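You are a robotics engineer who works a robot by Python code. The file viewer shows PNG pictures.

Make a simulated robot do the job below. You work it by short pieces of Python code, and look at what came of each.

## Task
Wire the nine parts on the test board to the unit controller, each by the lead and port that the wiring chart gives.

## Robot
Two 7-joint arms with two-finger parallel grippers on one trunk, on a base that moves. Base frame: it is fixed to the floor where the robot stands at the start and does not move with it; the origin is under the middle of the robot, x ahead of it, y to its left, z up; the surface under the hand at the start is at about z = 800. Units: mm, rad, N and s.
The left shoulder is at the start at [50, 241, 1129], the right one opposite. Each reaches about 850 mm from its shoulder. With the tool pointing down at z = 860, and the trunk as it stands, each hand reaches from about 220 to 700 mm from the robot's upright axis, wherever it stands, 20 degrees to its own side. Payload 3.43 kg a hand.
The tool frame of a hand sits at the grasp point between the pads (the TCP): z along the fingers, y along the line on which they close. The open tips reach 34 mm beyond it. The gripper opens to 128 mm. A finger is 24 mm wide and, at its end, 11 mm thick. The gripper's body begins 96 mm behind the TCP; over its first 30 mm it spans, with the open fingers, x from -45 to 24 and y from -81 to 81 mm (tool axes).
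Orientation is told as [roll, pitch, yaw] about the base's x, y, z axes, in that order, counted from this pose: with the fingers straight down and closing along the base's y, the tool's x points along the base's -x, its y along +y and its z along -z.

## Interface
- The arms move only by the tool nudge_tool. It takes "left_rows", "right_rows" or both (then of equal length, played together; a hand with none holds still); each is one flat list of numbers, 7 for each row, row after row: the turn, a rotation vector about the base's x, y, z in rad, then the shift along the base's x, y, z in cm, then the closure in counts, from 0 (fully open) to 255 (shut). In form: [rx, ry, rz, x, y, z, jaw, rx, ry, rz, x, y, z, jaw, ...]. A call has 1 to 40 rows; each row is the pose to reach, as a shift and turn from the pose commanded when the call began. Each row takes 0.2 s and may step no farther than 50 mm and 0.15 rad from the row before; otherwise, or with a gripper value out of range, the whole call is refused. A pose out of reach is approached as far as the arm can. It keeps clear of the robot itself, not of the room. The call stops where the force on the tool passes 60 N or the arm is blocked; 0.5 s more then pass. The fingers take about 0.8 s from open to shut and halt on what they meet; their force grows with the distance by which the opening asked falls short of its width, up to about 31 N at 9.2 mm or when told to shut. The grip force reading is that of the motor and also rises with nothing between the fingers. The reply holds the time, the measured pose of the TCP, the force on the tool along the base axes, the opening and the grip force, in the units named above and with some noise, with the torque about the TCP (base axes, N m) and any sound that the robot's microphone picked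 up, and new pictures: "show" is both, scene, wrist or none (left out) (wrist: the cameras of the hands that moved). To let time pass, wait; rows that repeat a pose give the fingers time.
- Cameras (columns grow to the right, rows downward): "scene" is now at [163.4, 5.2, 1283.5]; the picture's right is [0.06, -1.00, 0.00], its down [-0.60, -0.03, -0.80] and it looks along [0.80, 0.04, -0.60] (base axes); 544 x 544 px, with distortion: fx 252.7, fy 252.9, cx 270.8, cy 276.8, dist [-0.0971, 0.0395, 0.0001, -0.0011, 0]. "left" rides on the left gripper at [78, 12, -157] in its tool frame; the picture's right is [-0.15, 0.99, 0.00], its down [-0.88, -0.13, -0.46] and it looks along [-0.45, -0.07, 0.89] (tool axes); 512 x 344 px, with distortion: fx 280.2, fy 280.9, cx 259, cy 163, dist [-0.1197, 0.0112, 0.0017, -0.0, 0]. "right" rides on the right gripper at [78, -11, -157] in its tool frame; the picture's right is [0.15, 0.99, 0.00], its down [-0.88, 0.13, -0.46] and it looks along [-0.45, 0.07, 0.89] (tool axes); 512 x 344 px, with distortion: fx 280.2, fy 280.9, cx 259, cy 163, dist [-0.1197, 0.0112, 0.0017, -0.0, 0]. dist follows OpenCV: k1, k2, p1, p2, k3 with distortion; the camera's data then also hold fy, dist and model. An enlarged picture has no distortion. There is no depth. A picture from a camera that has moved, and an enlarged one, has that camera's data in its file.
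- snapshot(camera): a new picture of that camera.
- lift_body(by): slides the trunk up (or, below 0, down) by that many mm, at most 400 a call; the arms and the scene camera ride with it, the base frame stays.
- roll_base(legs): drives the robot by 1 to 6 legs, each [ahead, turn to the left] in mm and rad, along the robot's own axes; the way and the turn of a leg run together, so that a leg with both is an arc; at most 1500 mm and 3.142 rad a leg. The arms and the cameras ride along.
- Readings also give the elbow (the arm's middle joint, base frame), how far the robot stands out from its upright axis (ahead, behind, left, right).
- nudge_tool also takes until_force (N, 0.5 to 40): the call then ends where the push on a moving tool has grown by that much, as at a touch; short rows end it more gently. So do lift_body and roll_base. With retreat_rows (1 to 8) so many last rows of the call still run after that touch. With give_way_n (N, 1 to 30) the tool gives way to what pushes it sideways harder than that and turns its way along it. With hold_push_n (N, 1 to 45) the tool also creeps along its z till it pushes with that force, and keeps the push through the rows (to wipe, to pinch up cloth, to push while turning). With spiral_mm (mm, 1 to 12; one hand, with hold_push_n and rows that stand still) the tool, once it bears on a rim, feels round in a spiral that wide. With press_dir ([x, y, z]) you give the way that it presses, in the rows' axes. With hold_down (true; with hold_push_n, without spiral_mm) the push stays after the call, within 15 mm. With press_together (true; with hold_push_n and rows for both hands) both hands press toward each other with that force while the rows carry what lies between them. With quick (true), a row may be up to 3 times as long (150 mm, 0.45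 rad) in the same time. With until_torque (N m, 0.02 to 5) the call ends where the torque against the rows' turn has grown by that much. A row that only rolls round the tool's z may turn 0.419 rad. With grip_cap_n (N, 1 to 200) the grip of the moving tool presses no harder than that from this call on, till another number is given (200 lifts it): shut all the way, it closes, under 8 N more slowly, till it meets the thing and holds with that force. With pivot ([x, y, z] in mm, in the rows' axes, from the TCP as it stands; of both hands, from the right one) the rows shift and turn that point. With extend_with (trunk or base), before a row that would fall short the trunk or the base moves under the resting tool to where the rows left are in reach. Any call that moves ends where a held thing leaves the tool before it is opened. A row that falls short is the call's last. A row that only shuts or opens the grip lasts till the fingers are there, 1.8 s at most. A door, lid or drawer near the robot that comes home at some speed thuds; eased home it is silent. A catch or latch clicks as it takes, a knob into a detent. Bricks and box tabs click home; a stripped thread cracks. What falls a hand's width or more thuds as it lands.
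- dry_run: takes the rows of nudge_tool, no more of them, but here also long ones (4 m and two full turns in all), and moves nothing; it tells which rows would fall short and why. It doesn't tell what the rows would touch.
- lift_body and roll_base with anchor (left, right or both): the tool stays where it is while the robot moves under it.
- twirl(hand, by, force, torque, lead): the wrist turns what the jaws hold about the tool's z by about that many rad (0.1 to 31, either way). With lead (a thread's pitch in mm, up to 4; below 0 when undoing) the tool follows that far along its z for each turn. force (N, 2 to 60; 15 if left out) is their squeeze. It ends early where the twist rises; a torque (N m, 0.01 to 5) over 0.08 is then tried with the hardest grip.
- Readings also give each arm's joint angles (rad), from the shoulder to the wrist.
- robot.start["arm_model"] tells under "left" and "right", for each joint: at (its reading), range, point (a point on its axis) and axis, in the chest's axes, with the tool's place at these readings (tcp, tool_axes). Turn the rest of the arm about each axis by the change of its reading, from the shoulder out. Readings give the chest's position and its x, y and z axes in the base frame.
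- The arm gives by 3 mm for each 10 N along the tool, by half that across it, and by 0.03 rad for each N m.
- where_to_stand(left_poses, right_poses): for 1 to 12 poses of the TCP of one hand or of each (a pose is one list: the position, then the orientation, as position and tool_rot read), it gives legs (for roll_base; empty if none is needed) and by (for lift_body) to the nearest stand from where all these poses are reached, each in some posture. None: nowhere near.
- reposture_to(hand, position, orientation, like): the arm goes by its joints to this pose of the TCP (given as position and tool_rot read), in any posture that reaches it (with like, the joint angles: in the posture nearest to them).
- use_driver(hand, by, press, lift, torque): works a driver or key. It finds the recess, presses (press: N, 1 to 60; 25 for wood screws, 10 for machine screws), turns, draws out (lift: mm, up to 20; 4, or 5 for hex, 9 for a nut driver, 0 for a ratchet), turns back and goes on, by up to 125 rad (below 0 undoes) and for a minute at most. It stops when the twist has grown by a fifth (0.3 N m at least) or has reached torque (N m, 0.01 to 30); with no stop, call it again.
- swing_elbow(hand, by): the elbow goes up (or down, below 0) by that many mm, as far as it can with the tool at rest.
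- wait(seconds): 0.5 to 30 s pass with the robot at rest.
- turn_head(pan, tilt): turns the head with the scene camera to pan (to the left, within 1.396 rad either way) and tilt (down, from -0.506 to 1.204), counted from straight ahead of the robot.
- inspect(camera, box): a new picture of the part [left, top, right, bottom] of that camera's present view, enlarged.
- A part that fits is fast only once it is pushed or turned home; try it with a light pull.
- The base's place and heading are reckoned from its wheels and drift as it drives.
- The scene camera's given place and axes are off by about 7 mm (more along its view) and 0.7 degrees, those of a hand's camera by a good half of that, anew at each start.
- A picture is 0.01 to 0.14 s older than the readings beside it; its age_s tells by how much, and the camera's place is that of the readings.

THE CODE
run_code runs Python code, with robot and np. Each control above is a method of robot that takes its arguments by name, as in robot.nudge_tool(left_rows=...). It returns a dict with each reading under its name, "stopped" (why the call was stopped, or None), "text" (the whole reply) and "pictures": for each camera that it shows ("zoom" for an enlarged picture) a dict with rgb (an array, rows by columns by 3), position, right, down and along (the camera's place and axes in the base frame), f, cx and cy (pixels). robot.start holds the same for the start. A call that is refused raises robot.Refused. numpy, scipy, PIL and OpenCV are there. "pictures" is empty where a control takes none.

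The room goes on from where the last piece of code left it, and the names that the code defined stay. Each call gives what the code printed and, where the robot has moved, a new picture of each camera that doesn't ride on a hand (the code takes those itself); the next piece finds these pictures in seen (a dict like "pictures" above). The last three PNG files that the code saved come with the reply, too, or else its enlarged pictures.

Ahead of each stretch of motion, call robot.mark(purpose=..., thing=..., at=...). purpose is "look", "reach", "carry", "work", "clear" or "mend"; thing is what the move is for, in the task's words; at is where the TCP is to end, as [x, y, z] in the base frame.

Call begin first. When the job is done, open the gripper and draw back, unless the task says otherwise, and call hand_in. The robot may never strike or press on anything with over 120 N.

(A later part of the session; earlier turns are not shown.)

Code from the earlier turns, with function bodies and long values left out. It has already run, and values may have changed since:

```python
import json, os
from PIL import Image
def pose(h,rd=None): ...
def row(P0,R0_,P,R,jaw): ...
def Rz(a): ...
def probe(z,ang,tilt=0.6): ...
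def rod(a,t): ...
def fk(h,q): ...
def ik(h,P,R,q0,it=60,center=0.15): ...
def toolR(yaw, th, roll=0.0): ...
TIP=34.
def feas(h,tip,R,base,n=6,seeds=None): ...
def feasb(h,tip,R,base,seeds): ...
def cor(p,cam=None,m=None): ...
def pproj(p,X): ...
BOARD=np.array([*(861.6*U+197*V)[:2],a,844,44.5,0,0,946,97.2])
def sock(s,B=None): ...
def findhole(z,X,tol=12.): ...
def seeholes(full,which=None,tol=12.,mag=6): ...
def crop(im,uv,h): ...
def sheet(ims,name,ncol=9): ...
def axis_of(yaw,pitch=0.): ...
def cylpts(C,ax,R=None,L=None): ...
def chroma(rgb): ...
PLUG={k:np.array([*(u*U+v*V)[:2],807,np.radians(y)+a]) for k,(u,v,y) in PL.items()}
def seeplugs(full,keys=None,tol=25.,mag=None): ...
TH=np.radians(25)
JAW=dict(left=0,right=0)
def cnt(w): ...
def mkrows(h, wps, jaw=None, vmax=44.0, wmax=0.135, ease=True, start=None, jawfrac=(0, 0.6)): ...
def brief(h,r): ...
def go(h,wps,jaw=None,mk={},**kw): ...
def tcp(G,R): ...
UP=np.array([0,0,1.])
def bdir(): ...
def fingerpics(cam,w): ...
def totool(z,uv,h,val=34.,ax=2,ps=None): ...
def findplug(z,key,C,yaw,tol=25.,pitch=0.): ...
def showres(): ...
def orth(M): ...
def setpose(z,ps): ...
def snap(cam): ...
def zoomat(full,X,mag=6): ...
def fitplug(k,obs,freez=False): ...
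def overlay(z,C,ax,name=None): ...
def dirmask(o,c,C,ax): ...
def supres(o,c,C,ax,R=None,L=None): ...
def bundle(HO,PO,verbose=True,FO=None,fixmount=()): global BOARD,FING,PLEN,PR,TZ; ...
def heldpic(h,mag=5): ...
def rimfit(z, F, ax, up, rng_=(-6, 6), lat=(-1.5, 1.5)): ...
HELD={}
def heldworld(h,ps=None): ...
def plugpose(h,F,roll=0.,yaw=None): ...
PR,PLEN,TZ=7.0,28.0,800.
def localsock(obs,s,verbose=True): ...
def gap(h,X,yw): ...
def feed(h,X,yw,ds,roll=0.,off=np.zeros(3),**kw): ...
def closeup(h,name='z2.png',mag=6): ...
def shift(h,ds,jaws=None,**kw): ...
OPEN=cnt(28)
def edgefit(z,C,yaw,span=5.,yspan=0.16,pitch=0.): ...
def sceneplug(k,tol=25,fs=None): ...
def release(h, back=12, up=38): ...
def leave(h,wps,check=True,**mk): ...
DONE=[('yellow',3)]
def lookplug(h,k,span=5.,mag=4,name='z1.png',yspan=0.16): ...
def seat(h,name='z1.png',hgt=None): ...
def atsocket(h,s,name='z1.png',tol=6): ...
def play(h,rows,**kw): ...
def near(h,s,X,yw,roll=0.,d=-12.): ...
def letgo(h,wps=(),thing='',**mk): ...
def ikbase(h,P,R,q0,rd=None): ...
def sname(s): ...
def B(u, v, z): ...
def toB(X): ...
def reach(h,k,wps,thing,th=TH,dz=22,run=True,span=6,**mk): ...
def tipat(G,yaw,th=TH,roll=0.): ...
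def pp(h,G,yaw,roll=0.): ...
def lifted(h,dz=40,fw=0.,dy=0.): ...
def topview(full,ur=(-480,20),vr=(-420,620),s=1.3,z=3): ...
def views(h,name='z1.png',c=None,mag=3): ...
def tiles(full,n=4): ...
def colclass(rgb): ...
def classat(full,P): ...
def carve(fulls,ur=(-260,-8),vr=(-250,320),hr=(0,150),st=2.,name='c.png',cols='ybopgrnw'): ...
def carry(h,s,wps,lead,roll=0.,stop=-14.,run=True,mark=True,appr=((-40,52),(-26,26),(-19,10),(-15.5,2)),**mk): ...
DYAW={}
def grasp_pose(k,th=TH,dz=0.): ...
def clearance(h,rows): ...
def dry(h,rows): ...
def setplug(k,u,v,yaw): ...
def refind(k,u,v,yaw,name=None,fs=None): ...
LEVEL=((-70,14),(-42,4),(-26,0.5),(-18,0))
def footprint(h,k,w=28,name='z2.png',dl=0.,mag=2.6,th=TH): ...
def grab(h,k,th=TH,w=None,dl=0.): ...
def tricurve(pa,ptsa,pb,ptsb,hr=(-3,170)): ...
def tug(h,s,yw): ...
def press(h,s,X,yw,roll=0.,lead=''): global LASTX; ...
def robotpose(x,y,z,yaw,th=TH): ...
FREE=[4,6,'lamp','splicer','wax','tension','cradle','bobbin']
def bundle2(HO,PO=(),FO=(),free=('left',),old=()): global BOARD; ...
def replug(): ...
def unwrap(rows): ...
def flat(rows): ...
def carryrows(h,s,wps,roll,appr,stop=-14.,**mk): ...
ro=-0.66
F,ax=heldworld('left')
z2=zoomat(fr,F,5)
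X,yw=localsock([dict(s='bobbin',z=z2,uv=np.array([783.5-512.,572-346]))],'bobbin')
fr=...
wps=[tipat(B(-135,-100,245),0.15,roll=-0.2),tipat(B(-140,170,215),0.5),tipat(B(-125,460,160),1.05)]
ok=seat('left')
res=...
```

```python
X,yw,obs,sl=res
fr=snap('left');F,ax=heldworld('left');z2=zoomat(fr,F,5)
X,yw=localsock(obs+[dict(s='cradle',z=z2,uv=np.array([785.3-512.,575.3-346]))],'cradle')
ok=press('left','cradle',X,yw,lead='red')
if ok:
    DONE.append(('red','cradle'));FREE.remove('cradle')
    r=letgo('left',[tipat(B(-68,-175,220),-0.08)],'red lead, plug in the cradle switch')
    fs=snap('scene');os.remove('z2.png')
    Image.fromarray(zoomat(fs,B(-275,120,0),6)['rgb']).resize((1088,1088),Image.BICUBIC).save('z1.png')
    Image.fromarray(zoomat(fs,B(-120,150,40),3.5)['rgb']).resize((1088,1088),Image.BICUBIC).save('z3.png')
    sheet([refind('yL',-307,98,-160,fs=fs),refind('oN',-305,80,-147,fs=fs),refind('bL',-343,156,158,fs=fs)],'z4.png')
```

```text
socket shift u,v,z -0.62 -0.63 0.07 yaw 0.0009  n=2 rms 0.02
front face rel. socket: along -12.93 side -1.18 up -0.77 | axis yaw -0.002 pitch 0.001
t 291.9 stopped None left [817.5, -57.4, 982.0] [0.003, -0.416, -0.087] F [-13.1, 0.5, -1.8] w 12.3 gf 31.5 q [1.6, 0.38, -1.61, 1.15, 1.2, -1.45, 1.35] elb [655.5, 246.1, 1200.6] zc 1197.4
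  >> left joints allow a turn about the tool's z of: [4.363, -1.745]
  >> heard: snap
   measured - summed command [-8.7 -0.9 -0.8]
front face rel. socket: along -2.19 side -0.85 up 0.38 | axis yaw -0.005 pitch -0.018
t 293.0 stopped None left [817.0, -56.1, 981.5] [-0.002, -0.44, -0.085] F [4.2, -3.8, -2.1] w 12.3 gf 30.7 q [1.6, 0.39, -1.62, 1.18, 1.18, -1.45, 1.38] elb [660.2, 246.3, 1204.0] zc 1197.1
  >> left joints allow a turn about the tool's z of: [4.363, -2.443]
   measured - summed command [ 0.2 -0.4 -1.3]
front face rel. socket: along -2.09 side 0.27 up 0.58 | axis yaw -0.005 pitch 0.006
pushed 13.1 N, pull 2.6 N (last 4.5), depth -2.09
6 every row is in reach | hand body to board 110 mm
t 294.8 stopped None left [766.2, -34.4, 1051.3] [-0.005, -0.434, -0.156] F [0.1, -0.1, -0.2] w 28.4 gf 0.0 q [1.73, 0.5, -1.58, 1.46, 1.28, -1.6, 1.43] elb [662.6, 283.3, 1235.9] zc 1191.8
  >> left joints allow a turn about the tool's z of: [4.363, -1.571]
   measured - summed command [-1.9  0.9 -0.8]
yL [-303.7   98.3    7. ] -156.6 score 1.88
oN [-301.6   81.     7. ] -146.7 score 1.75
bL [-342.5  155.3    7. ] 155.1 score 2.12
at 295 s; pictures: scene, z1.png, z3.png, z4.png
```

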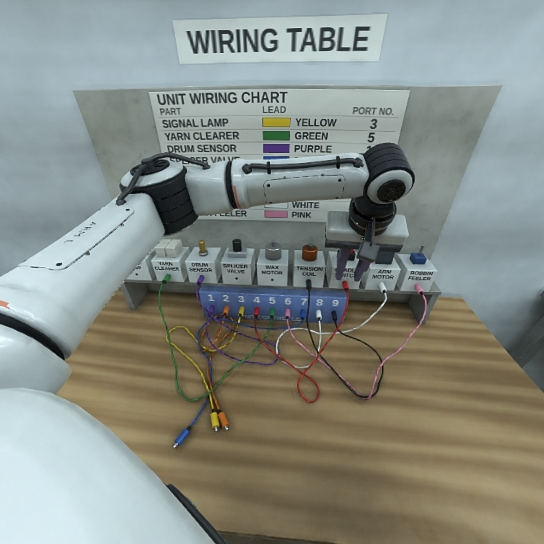

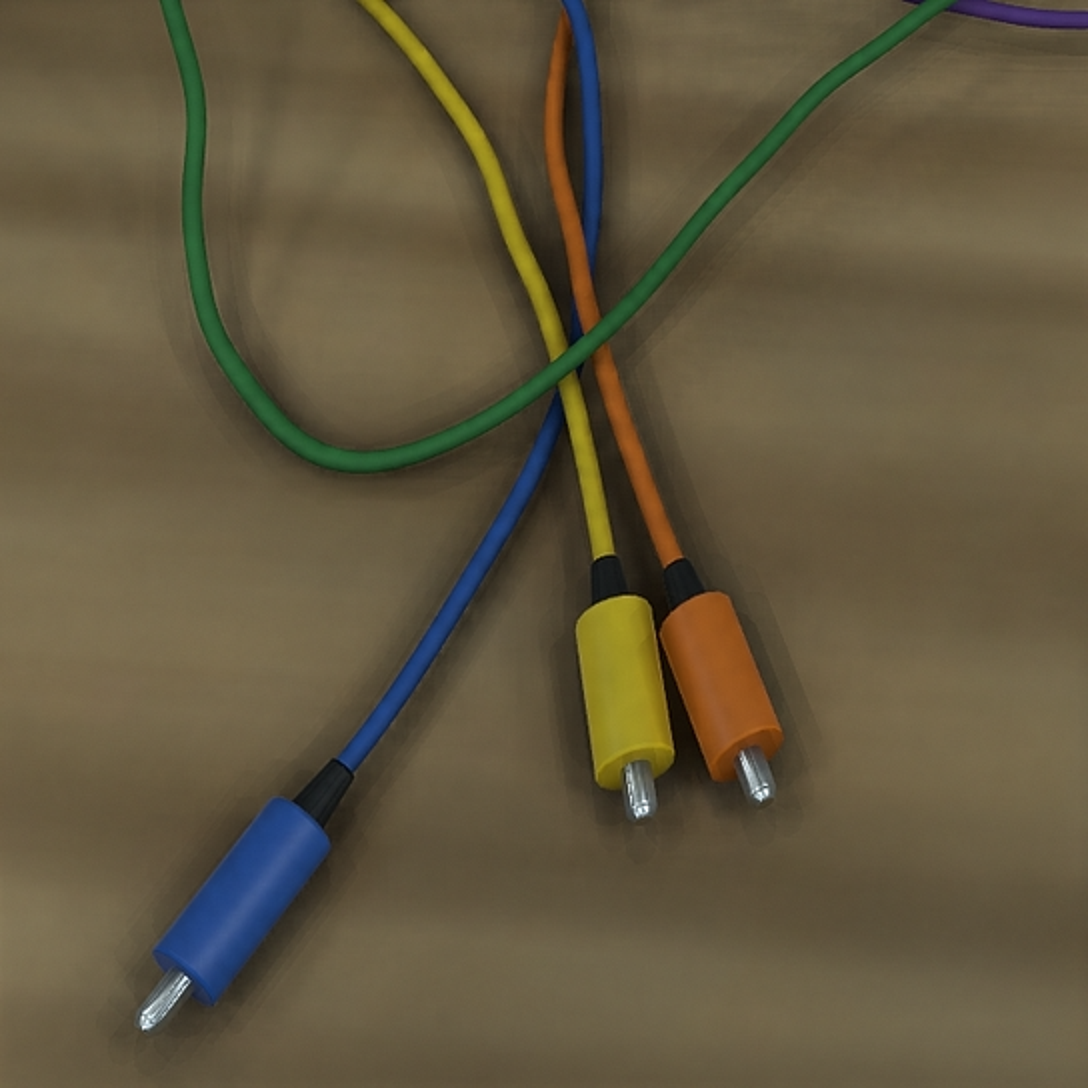

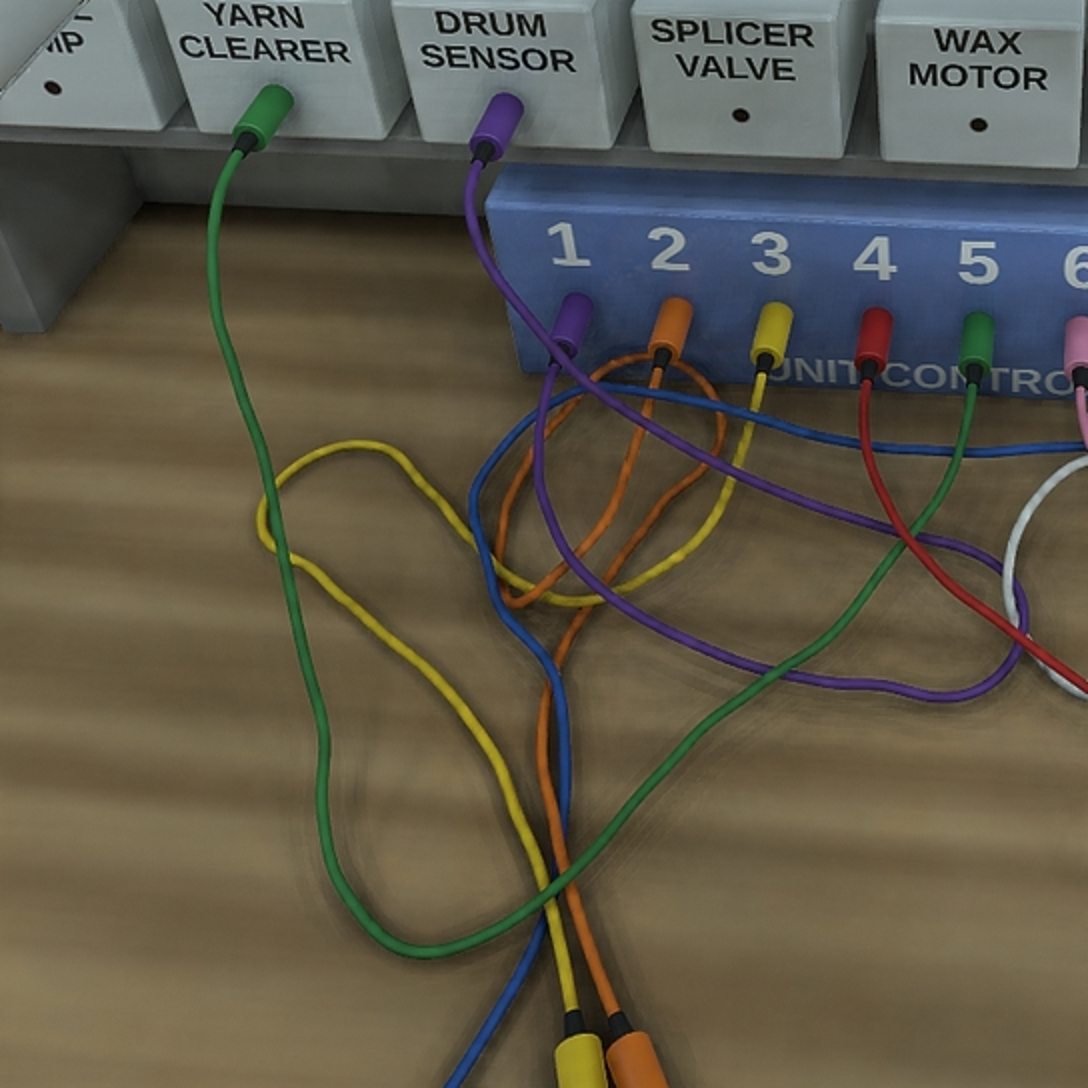

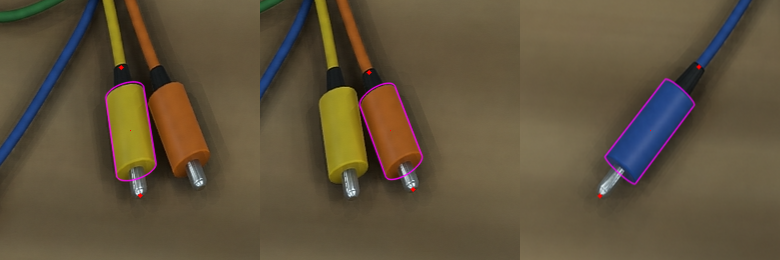

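```python
THP=np.radians(10)
def pinpose(k,dz=0.):
    C=PLUG[k][:3];yaw=PLUG[k][3];R=toolR(yaw,THP);corner=C+(14+3.2)*axis_of(yaw);corner[2]=TZ+0.8+dz
    return corner-R@np.array([12.,0,34]),R
P0,Rn=pose('left');Ph,Rp=pinpose('oN',24)
wps=[tipat(B(-160,-90,215),-0.9),tipat(B(-265,30,130),-2.1,th=0.33),(Ph+16*UP,Rp)]
rows=mkrows('left',wps,cnt(13))+[row(P0,Rn,Ph+z_*UP,Rp,cnt(13)) for z_ in (6,1,0)]
t=dry('left',rows+[row(P0,Rn,*pinpose('oN'),cnt(13))]);print(len(rows),t)
if 'would fall short' not in t:
    robot.mark(purpose='mend',thing='orange plug touching the yellow plug: move it aside by its pin',at=[float(x) for x in pinpose('oN')[0]])
    r=play('left',rows);_=lookplug('left','yL',4,name='z2.png');_=lookplug('left','oN',4)
```

```text
23 every row is in reach | hand body to board 170 mm
t 299.7 stopped None left [550.8, 225.3, 861.4] [0.002, -0.173, -2.643] F [-0.3, 0.6, -0.5] w 13.4 gf 0.1 q [1.25, 1.36, -1.66, 2.37, 1.37, -1.24, -0.99] elb [604.0, 537.7, 1167.7] zc 1195.7
  >> left joints allow a turn about the tool's z of: [1.92, -4.014]
   measured - summed command [-1.5  1.   0.2]
yL moved along 1.6 side -0.4 yaw -0.006 score 2.16 [568.3 253.5 807. ] -161.7
oN moved along 1.1 side -0.6 yaw 0.000 score 2.13 [569.4 236.3 807. ] -151.4
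at 300 s; pictures: scene, z2.png, z1.png
```

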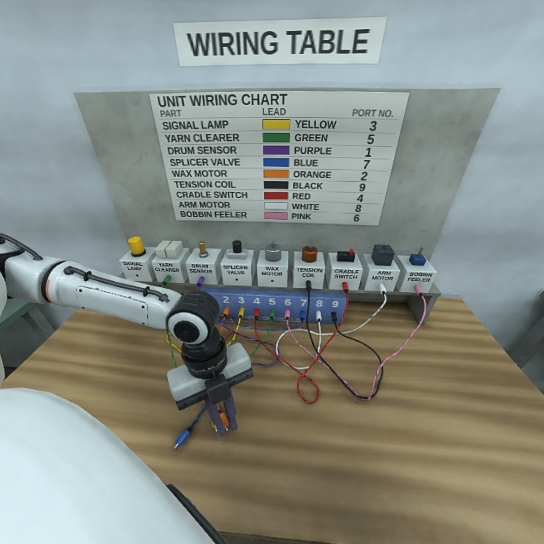

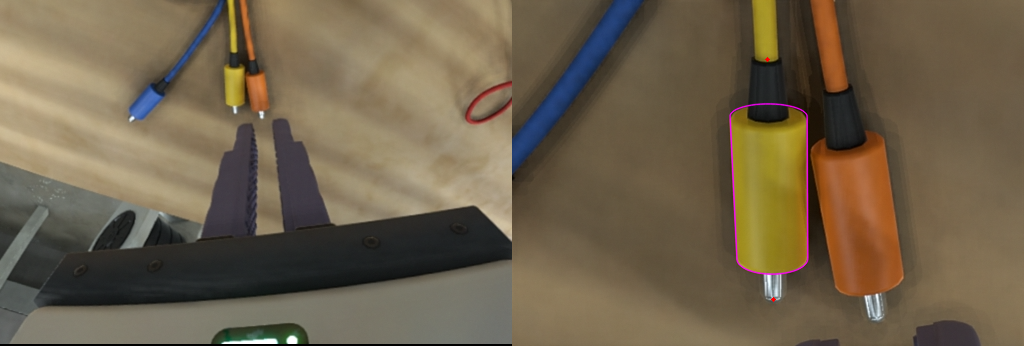

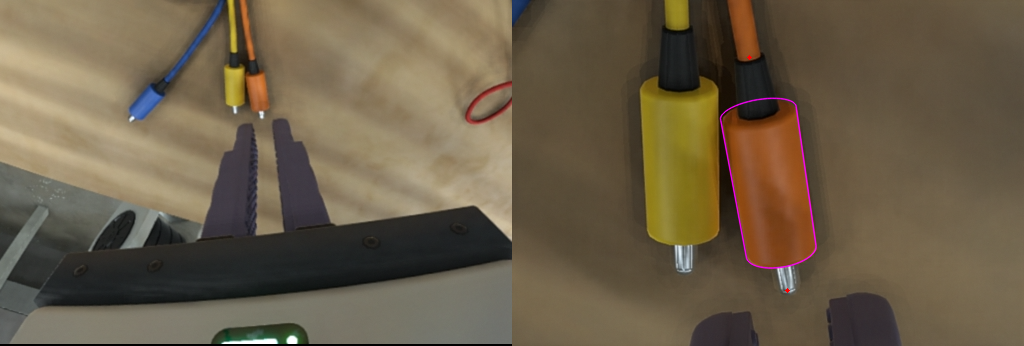

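```python
P0,Rn=pose('left');Pg,Rp=pinpose('oN');j=JAW['left'];d=P0[2]-Pg[2]
rows=[row(P0,Rn,Pg+f*d*UP,Rp,j) for f in (0.6,0.25,0.05,0)]+[row(P0,Rn,Pg,Rp,255)]*2
r=play('left',rows)
z1=heldpic('left',4)
if 1.0<r['left_grip_width']<6:
    P0,Rn=pose('left');yv=Rn[:,1];ax=axis_of(PLUG['oN'][3]);G0=P0+TIP*Rn[:,2];rows=[]
    for f,dz in ((0.12,1.5),(0.45,2),(0.8,1.5),(0.97,0.5),(1,0)):
        R=Rz(0.2*f)@Rn;rows.append(row(P0,Rn,tcp(G0+36*f*yv-2*f*ax+dz*UP,R),R,255))
    Pe=tcp(G0+36*yv-2*ax,R)
    rows+=[row(P0,Rn,Pe,R,cnt(16))]*2+[row(P0,Rn,Pe+z_*UP,R,cnt(w)) for z_,w in ((8,18),(24,22),(32,24))]
    r=play('left',rows)
    fl=snap('left');sheet([z1['rgb'],fl['rgb']],'z1.png')
else: sheet([z1['rgb']],'z1.png')
```

```text
t 301.7 stopped None left [550.0, 224.7, 835.3] [0.002, -0.171, -2.642] F [0.3, 0.0, 0.5] w 4.1 gf 30.5 q [1.31, 1.33, -1.8, 2.34, 1.32, -1.17, -0.97] elb [609.9, 526.6, 1162.3] zc 1192.6
  >> left joints allow a turn about the tool's z of: [1.92, -4.014]
   measured - summed command [-0.6  0.5 -0.9]
t 304.3 stopped None left [567.8, 195.4, 867.0] [0.004, -0.177, -2.44] F [0.0, -0.6, -0.9] w 23.9 gf 0.1 q [1.36, 1.28, -1.71, 2.31, 1.42, -1.23, -0.77] elb [620.3, 514.7, 1167.0] zc 1192.6
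  >> left joints allow a turn about the tool's z of: [2.094, -3.665]
   measured - summed command [-1.1  0.9 -1.2]
at 304 s; pictures: scene, z1.png
```

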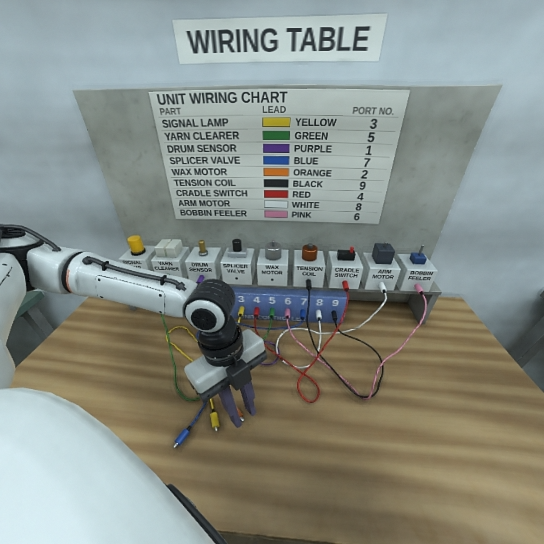

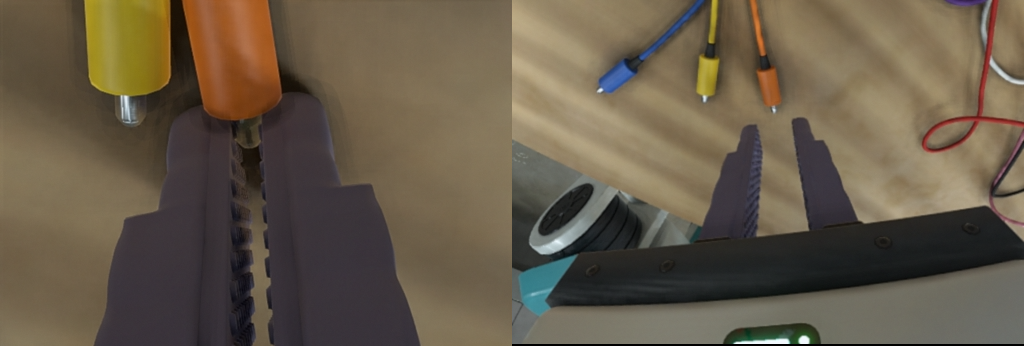

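```python
PLUG['oN']=np.r_[PLUG['oN'][:3]+33*yv-2*ax,PLUG['oN'][3]+0.18]
for k in ('oN','yL','bL'): _=lookplug('left',k,7,mag=3.5,yspan=0.24,name='z2.png');print(toB(PLUG[k]),np.degrees(PLUG[k][3]-BOARD[2]))
_=reach('left','yL',[],'yellow lead, second plug',dz=20,span=4)
footprint('left','yL',24)
```

```text
oN moved along -0.1 side -2.9 yaw 0.056 score 2.07 [585.3 210.6 807. ] -137.8
[-284.9   56.6    7. ] -133.13442135783404
yL moved along -1.5 side -0.5 yaw 0.000 score 2.06 [569.6 254.5 807. ] -161.7
[-304.1   99.1    7. ] -156.9633236858066
bL moved along 0.5 side 0.1 yaw 0.024 score 2.26 [535.5 313.7 807. ] 151.8
[-343.   155.3    7. ] 156.51030973265986
8 every row is in reach | hand body to board 110 mm
t 306.2 stopped None left [584.3, 258.9, 855.8] [-0.002, -0.439, -2.825] F [-0.5, 0.6, -0.1] w 28.2 gf 0.0 q [1.29, 1.45, -1.7, 2.08, 1.8, -1.24, -1.67] elb [585.9, 559.5, 1175.4] zc 1192.6
  >> left joints allow a turn about the tool's z of: [1.222, -4.538]
   measured - summed command [-1.2  0.4 -1.3]
yL moved along -0.8 side 0.7 yaw 0.000 score 2.06 [570.6 254.1 807. ] -161.7
at 306 s; pictures: scene, z1.png, z2.png
```

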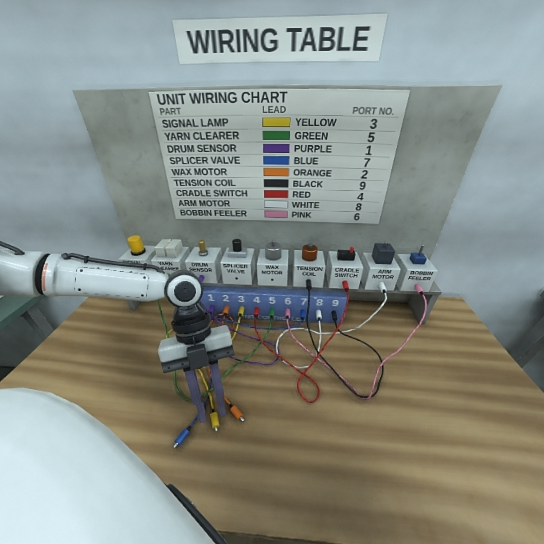

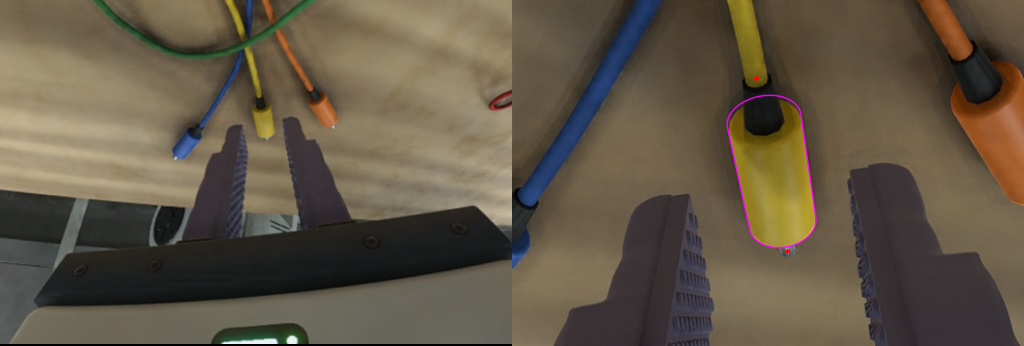

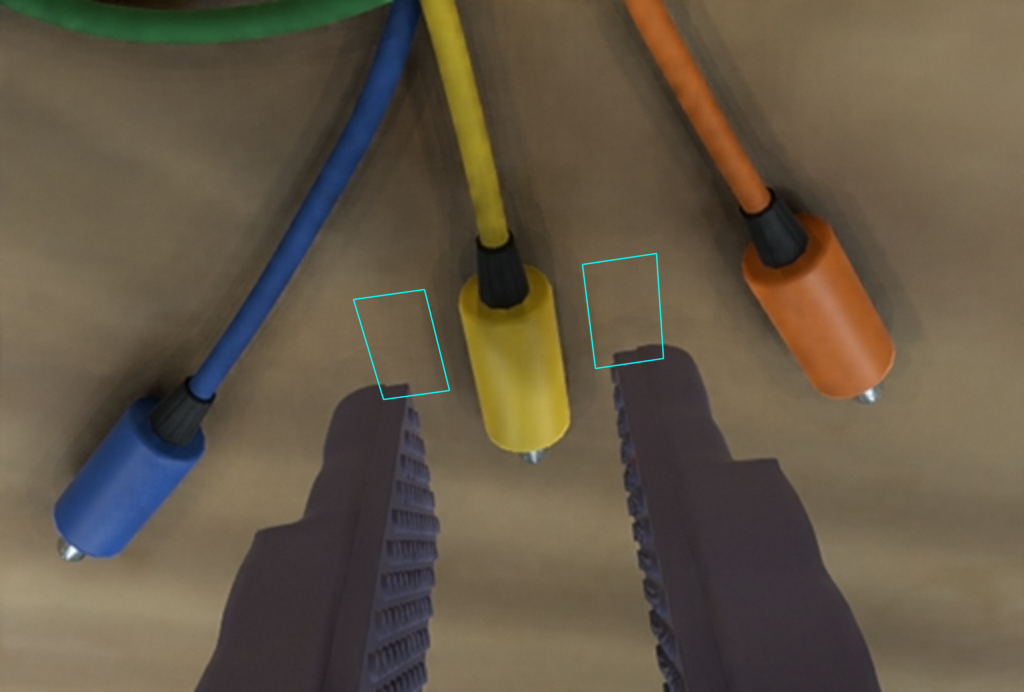

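```python
r=grab('left','yL',w=25);ok=seat('left');Image.fromarray(HELD['left']['im']).save('z1.png')
if ok:
    wps=[lifted('left',38,4,0),pp('left',B(-315,200,100),-2.6),pp('left',B(-285,335,195),-1.9),pp('left',B(-215,395,225),-0.9),pp('left',B(-130,385,190),-0.12)]
    res=carry('left','lamp',wps,'yellow',appr=LEVEL,vmax=36,wmax=0.14)
```

```text
t 308.7 stopped None left [586.2, 258.7, 837.9] [0.001, -0.433, -2.824] F [0.0, -0.4, 0.2] w 12.4 gf 31.2 q [1.25, 1.43, -1.72, 2.05, 1.77, -1.2, -1.68] elb [590.1, 552.1, 1168.2] zc 1192.6
  >> left joints allow a turn about the tool's z of: [1.222, -4.538]
   measured - summed command [-0.3  0.1  0.7]
front face 17.4 mm ahead of tip centre, lateral 0.00, score 0.72, axis -0.0 above tip centre (reading -0.0)
31 every row is in reach | hand body to board 110 mm
t 315.3 stopped None left [848.9, 514.1, 981.2] [0.0, -0.434, -0.078] F [0.7, -0.2, -0.1] w 12.0 gf 30.6 q [0.92, 1.97, -1.17, 1.72, 1.6, -0.92, 0.43] elb [478.5, 626.8, 1261.6] zc 1195.2
  >> left joints allow a turn about the tool's z of: [3.316, -2.443]
   measured - summed command [-1.6  0.9 -0.9]
[('lamp', 1.2)]
socket shift u,v,z -1.40 -0.63 -0.18 yaw 0.0000  n=1 rms 0.02
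front face rel. socket: along -13.91 side 1.48 up -1.41 | axis yaw 0.004 pitch 0.001
slip of rim: along -0.8 side -0.25 score 0.67
at 315 s; pictures: scene, z1.png
```

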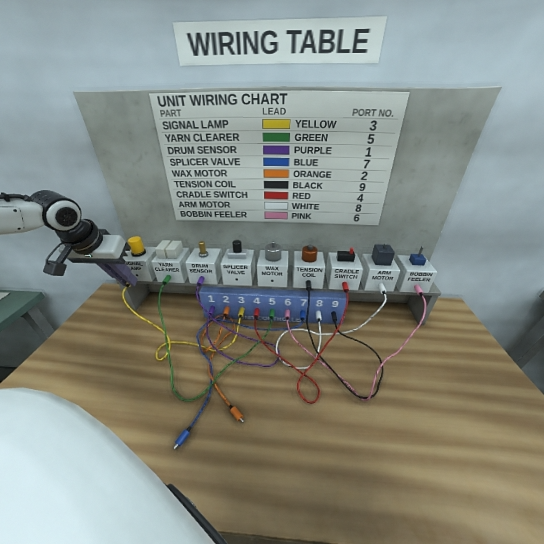

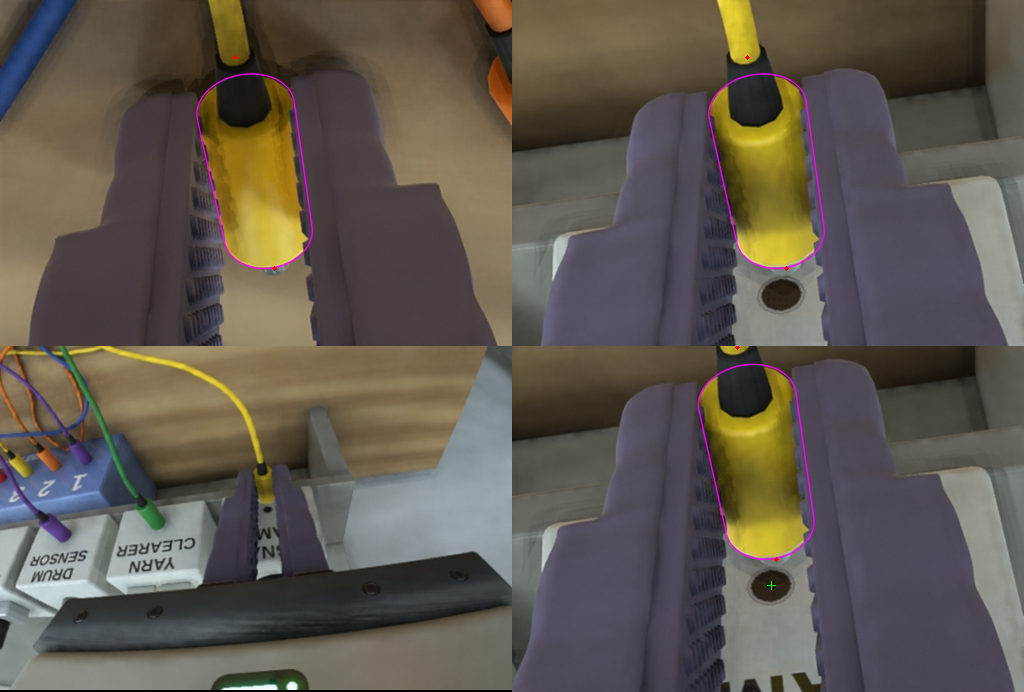

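```python
X,yw,obs,sl=res
ok=press('left','lamp',X,yw,lead='yellow')
if ok:
    DONE.append(('yellow','lamp'));FREE.remove('lamp')
    r=letgo('left',[tipat(B(-68,368,220),-0.1)],'yellow lead, plug in the signal lamp')
    fs=snap('scene')
    Image.fromarray(zoomat(fs,B(-170,150,30),3)['rgb']).resize((1088,1088),Image.BICUBIC).save('z3.png')
    sheet([refind('oN',-285,57,-133,fs=fs),refind('bL',-343,155,156,fs=fs)],'z4.png')
```

```text
front face rel. socket: along -13.91 side 1.48 up -1.41 | axis yaw 0.004 pitch 0.001
t 318.4 stopped None left [864.7, 510.0, 983.8] [0.002, -0.416, -0.082] F [-8.1, 1.0, 1.2] w 12.0 gf 31.1 q [0.9, 1.9, -1.12, 1.64, 1.6, -0.99, 0.39] elb [494.0, 618.5, 1252.2] zc 1195.5
  >> left joints allow a turn about the tool's z of: [3.316, -2.618]
  >> heard: snap
   measured - summed command [-5.1 -0.2  0.2]
front face rel. socket: along 1.62 side -1.36 up 0.62 | axis yaw 0.001 pitch -0.017
t 319.3 stopped None left [865.8, 510.1, 983.2] [0.001, -0.435, -0.081] F [6.1, 1.3, -3.4] w 12.0 gf 31.1 q [0.91, 1.92, -1.13, 1.67, 1.59, -0.96, 0.41] elb [488.6, 623.8, 1256.2] zc 1195.6
  >> left joints allow a turn about the tool's z of: [3.316, -2.618]
   measured - summed command [ 2.7 -0.7 -0.4]
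front face rel. socket: along 3.30 side -1.18 up 0.62 | axis yaw 0.001 pitch 0.002
pushed 8.2 N, pull 4.8 N (last 6.0), depth 3.30
6 every row is in reach | hand body to board 107 mm
t 320.9 stopped None left [809.0, 506.6, 1051.3] [-0.001, -0.432, -0.181] F [-0.3, 0.0, 0.6] w 28.1 gf 0.1 q [1.01, 2.11, -1.06, 1.84, 1.73, -1.09, 0.29] elb [431.7, 633.0, 1279.1] zc 1191.4
  >> left joints allow a turn about the tool's z of: [3.316, -3.316]
   measured - summed command [-1.1  0.2  0.1]
oN [-285.4   56.2    7. ] -132.8 score 1.71
bL [-343.   155.6    7. ] 156.5 score 2.13
at 321 s; pictures: scene, z2.png, z3.png, z4.png
```

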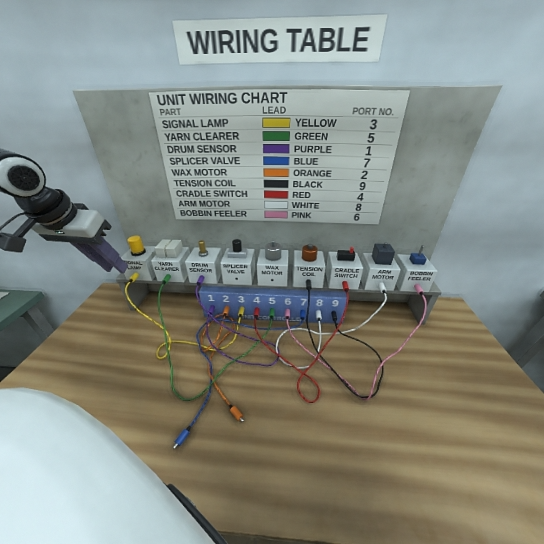

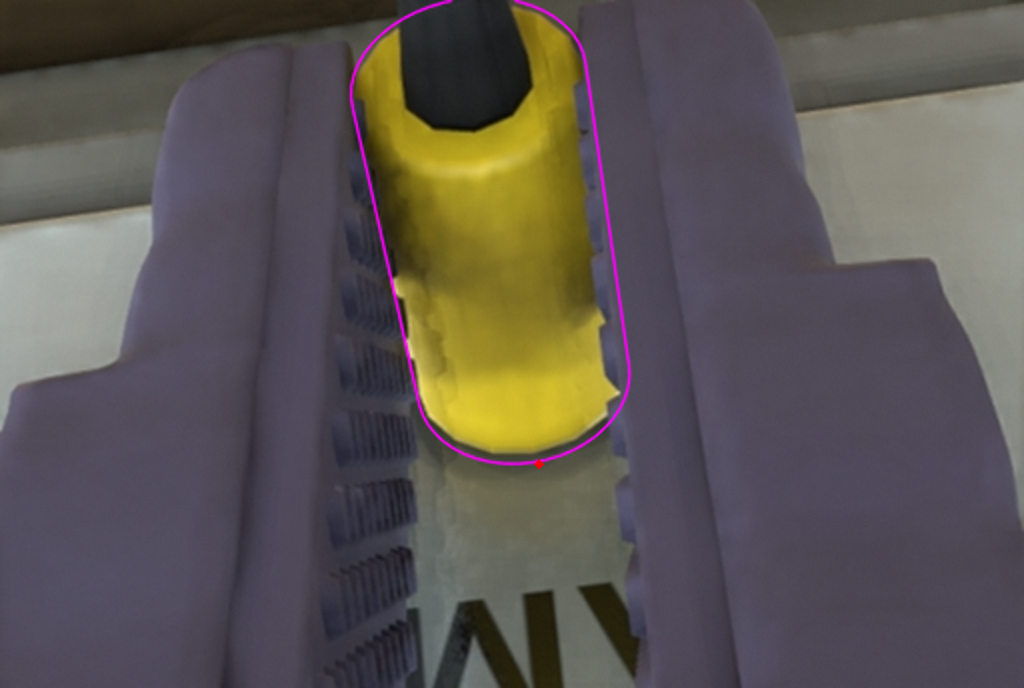

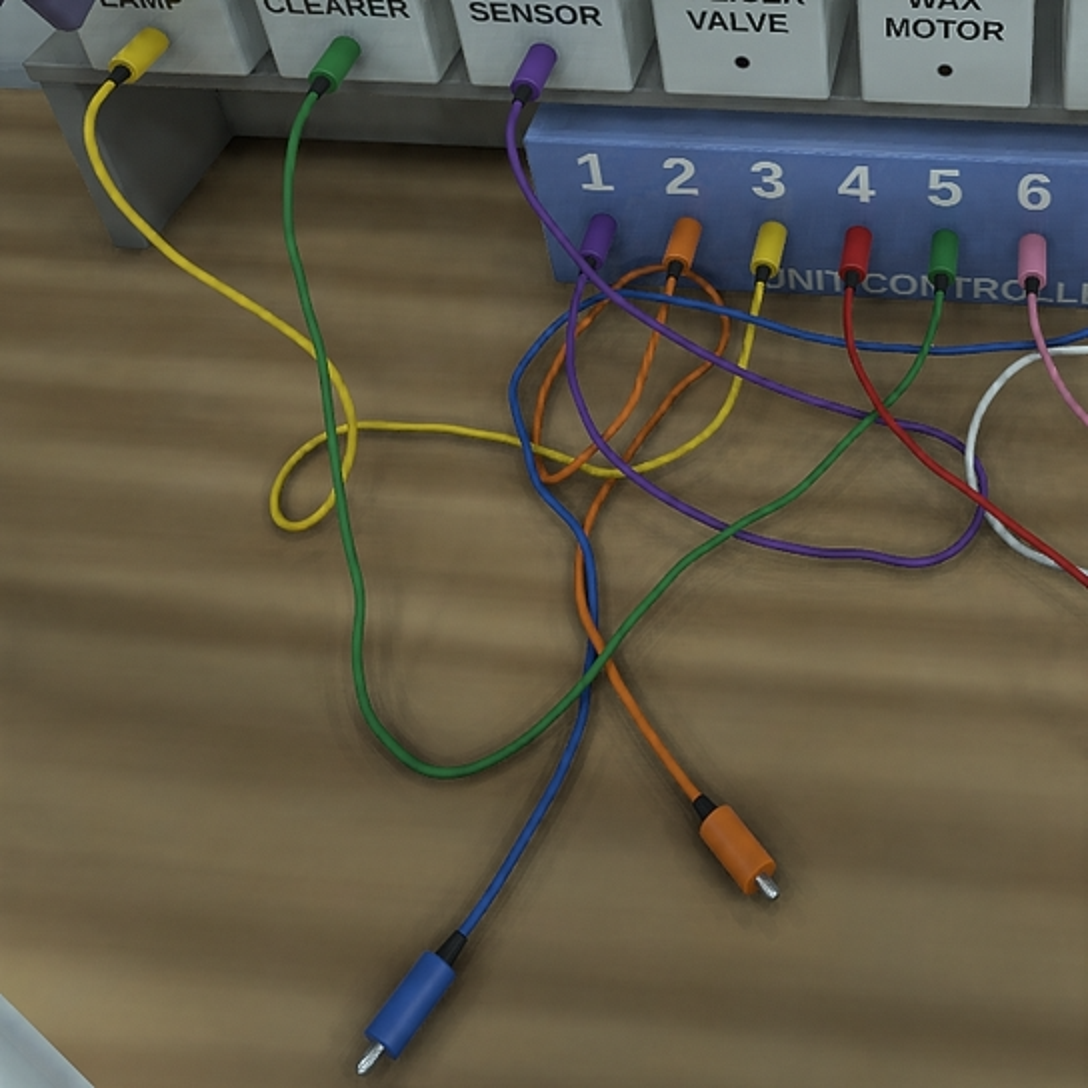

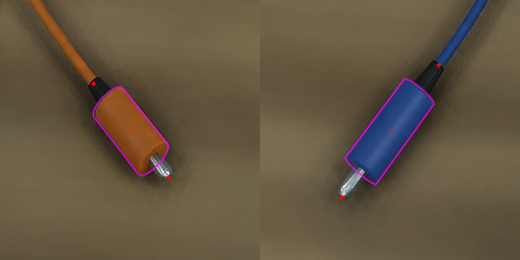

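```python
print(PLUG, DONE, FREE)
from PIL import Image
fs=snap('scene')
Image.fromarray(fs['rgb']).resize((1088,1088)).save('s0.png')
```

```text
{'yR': array([649.8, 100.3, 807.3,  -2.4]), 'yL': array([570.6, 254.1, 807. ,  -2.8]), 'bU': array([590.5, 372.2, 807. ,   2.3]), 'bL': array([535.5, 314. , 807. ,   2.6]), 'wF': array([820.7, 441.8, 807. ,   1.3]), 'wN': array([789.8, 497.1, 807. ,   1.1]), 'rF': array([829.7, 597.5, 807.3,   1. ]), 'rN': array([790.4, 622.5, 807. ,   1.1]), 'kF': array([630.7,  -4.6, 807. ,   2.3]), 'kN': array([ 480.9, -181.6,  807. ,    1.9]), 'gF': array([518.7,  -8.6, 807. ,   1.5]), 'gN': array([454.7,   5.9, 807. ,   2.1]), 'pF': array([ 710.6, -155.6,  807. ,    1.9]), 'pN': array([ 628.8, -160.5,  807. ,   -2.2]), 'oN': array([584.7, 210.2, 807. ,  -2.4]), 'oF': array([613.9, -79.9, 807. ,  -2.3]), 'nF': array([717. , 637.1, 807. ,   0.7]), 'nN': array([677.3, 626.1, 807. ,   1.6])} [('yellow', 3), ('orange', 2), ('blue', 7), ('purple', 1), ('white', 8), ('purple', 'drum'), ('white', 'arm'), ('black', 9), ('green', 5), ('green', 'yarn'), ('red', 4), ('pink', 6), ('black', 'tension'), ('pink', 'bobbin'), ('red', 'cradle'), ('yellow', 'lamp')] ['splicer', 'wax']
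at 321 s; pictures: s0.png
```

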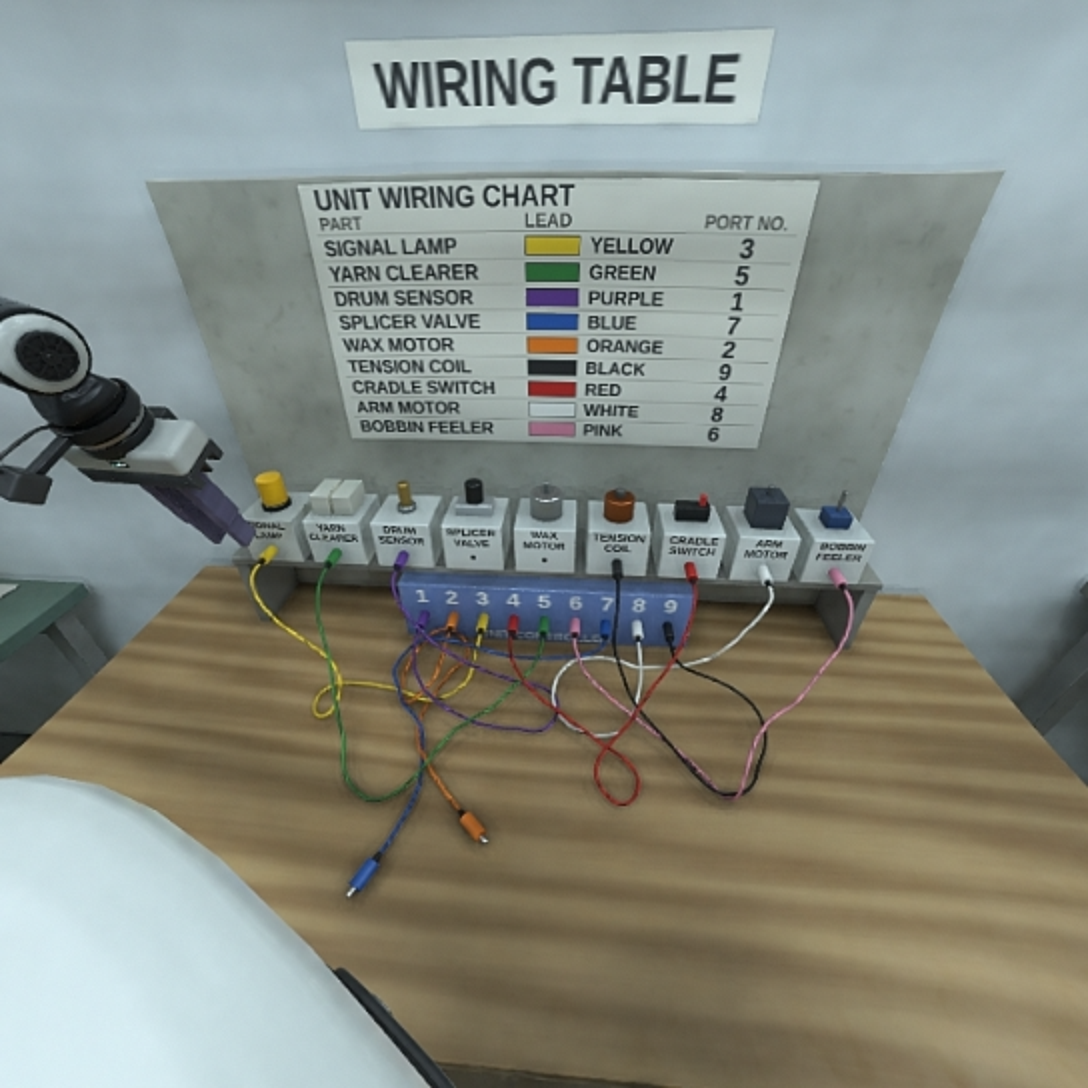

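```python
print(LEVEL, TH, TZ, BOARD)
z=zoomat(fs,B(-170,120,20),3.0)
Image.fromarray(z['rgb']).resize((1088,1088),Image.BICUBIC).save('z1.png')
```

```text
((-70, 14), (-42, 4), (-26, 0.5), (-18, 0)) 0.4363323129985824 800.0 [864.6 130.8  -0.1 845.7  44.   -0.   -0.  951.9  95. ]
at 321 s; pictures: z1.png
```

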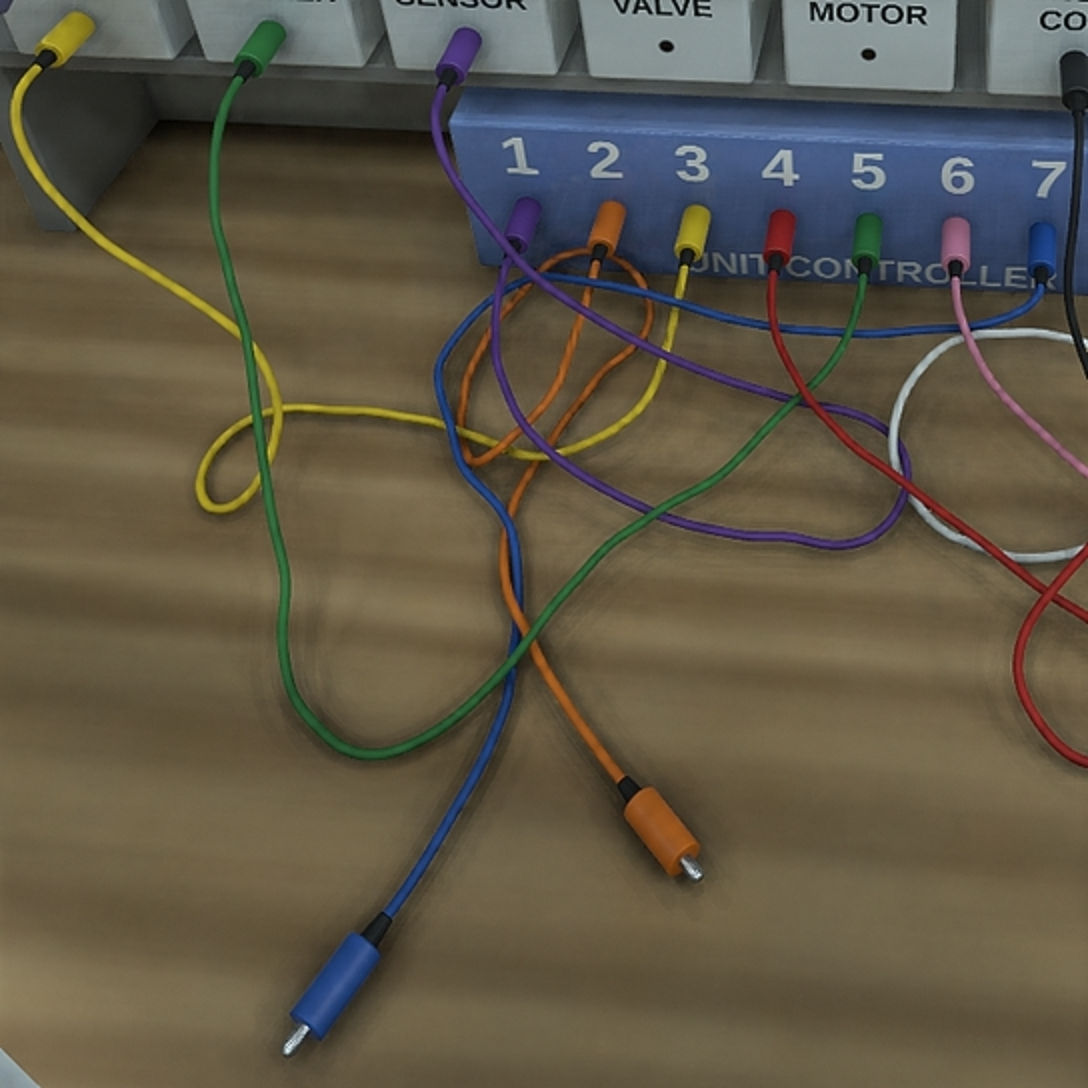

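```python
print(DYAW, JAW, OPEN)
w=[tipat(B(-150,275,212),-0.55),tipat(B(-225,150,185),-1.45)]
_=reach('left','oN',w,'orange lead, second plug',span=5,run=False)
print(toB(pose('left')[0]))
```

```text
{'wF': np.float64(1.0057837483251177), 'pN': -2.21} {'left': np.float64(199.21875), 'right': np.float64(199.21875)} 199.21875
21 every row is in reach | hand body to board 126 mm
[-86.2 370.  251.3]
at 321 s; pictures: scene
```

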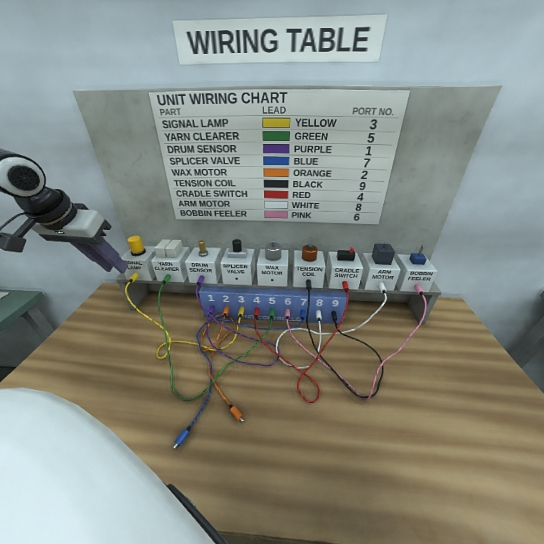

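```python
h='left';P0,Rn=pose(h)
def chain(ws):
    return [row(P0,Rn,P,R,OPEN) for P,R in ws]
ws=w+[grasp_pose('oN',TH,22),grasp_pose('oN'),tipat(B(-280,62,90),-2.25),tipat(B(-255,60,190),-1.6),tipat(B(-200,30,205),-0.7),tipat(B(-100,0,180),0),tipat(B(-55,0,154),0),tipat(B(-10,0,150),0)]
d=robot.dry_run(left_rows=flat(chain(ws)));print({k:v for k,v in d.items() if k!='pictures'})
```

```text
{'stopped': None, 'text': 'every row is in reach', 'every row is in reach': ''}
at 321 s; pictures: scene
```

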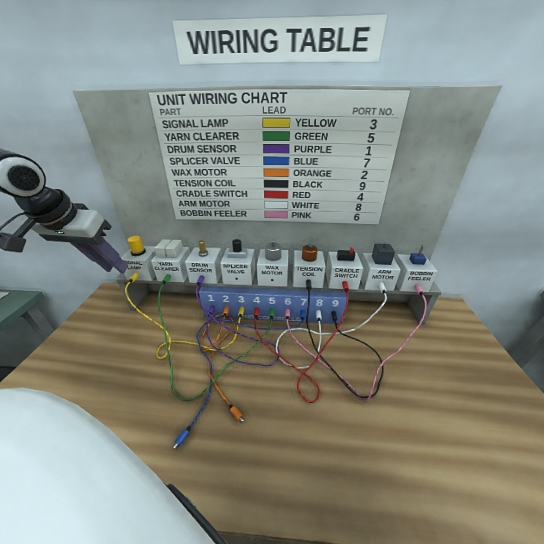

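```python
_=reach('left','oN',w,'orange lead, second plug',span=5)
footprint('left','oN',28)
```

```text
21 every row is in reach | hand body to board 126 mm
t 325.4 stopped None left [595.6, 221.9, 857.7] [-0.001, -0.436, -2.399] F [-0.1, -0.9, -1.2] w 28.1 gf 0.0 q [0.98, 1.46, -1.38, 2.11, 1.74, -1.08, -1.24] elb [582.3, 556.9, 1167.5] zc 1194.4
  >> left joints allow a turn about the tool's z of: [1.745, -4.189]
   measured - summed command [-1.7  1.4 -0.1]
oN moved along -0.1 side -0.3 yaw 0.000 score 2.03 [584.6 210.6 807. ] -137.5
at 325 s; pictures: scene, z1.png, z2.png
```

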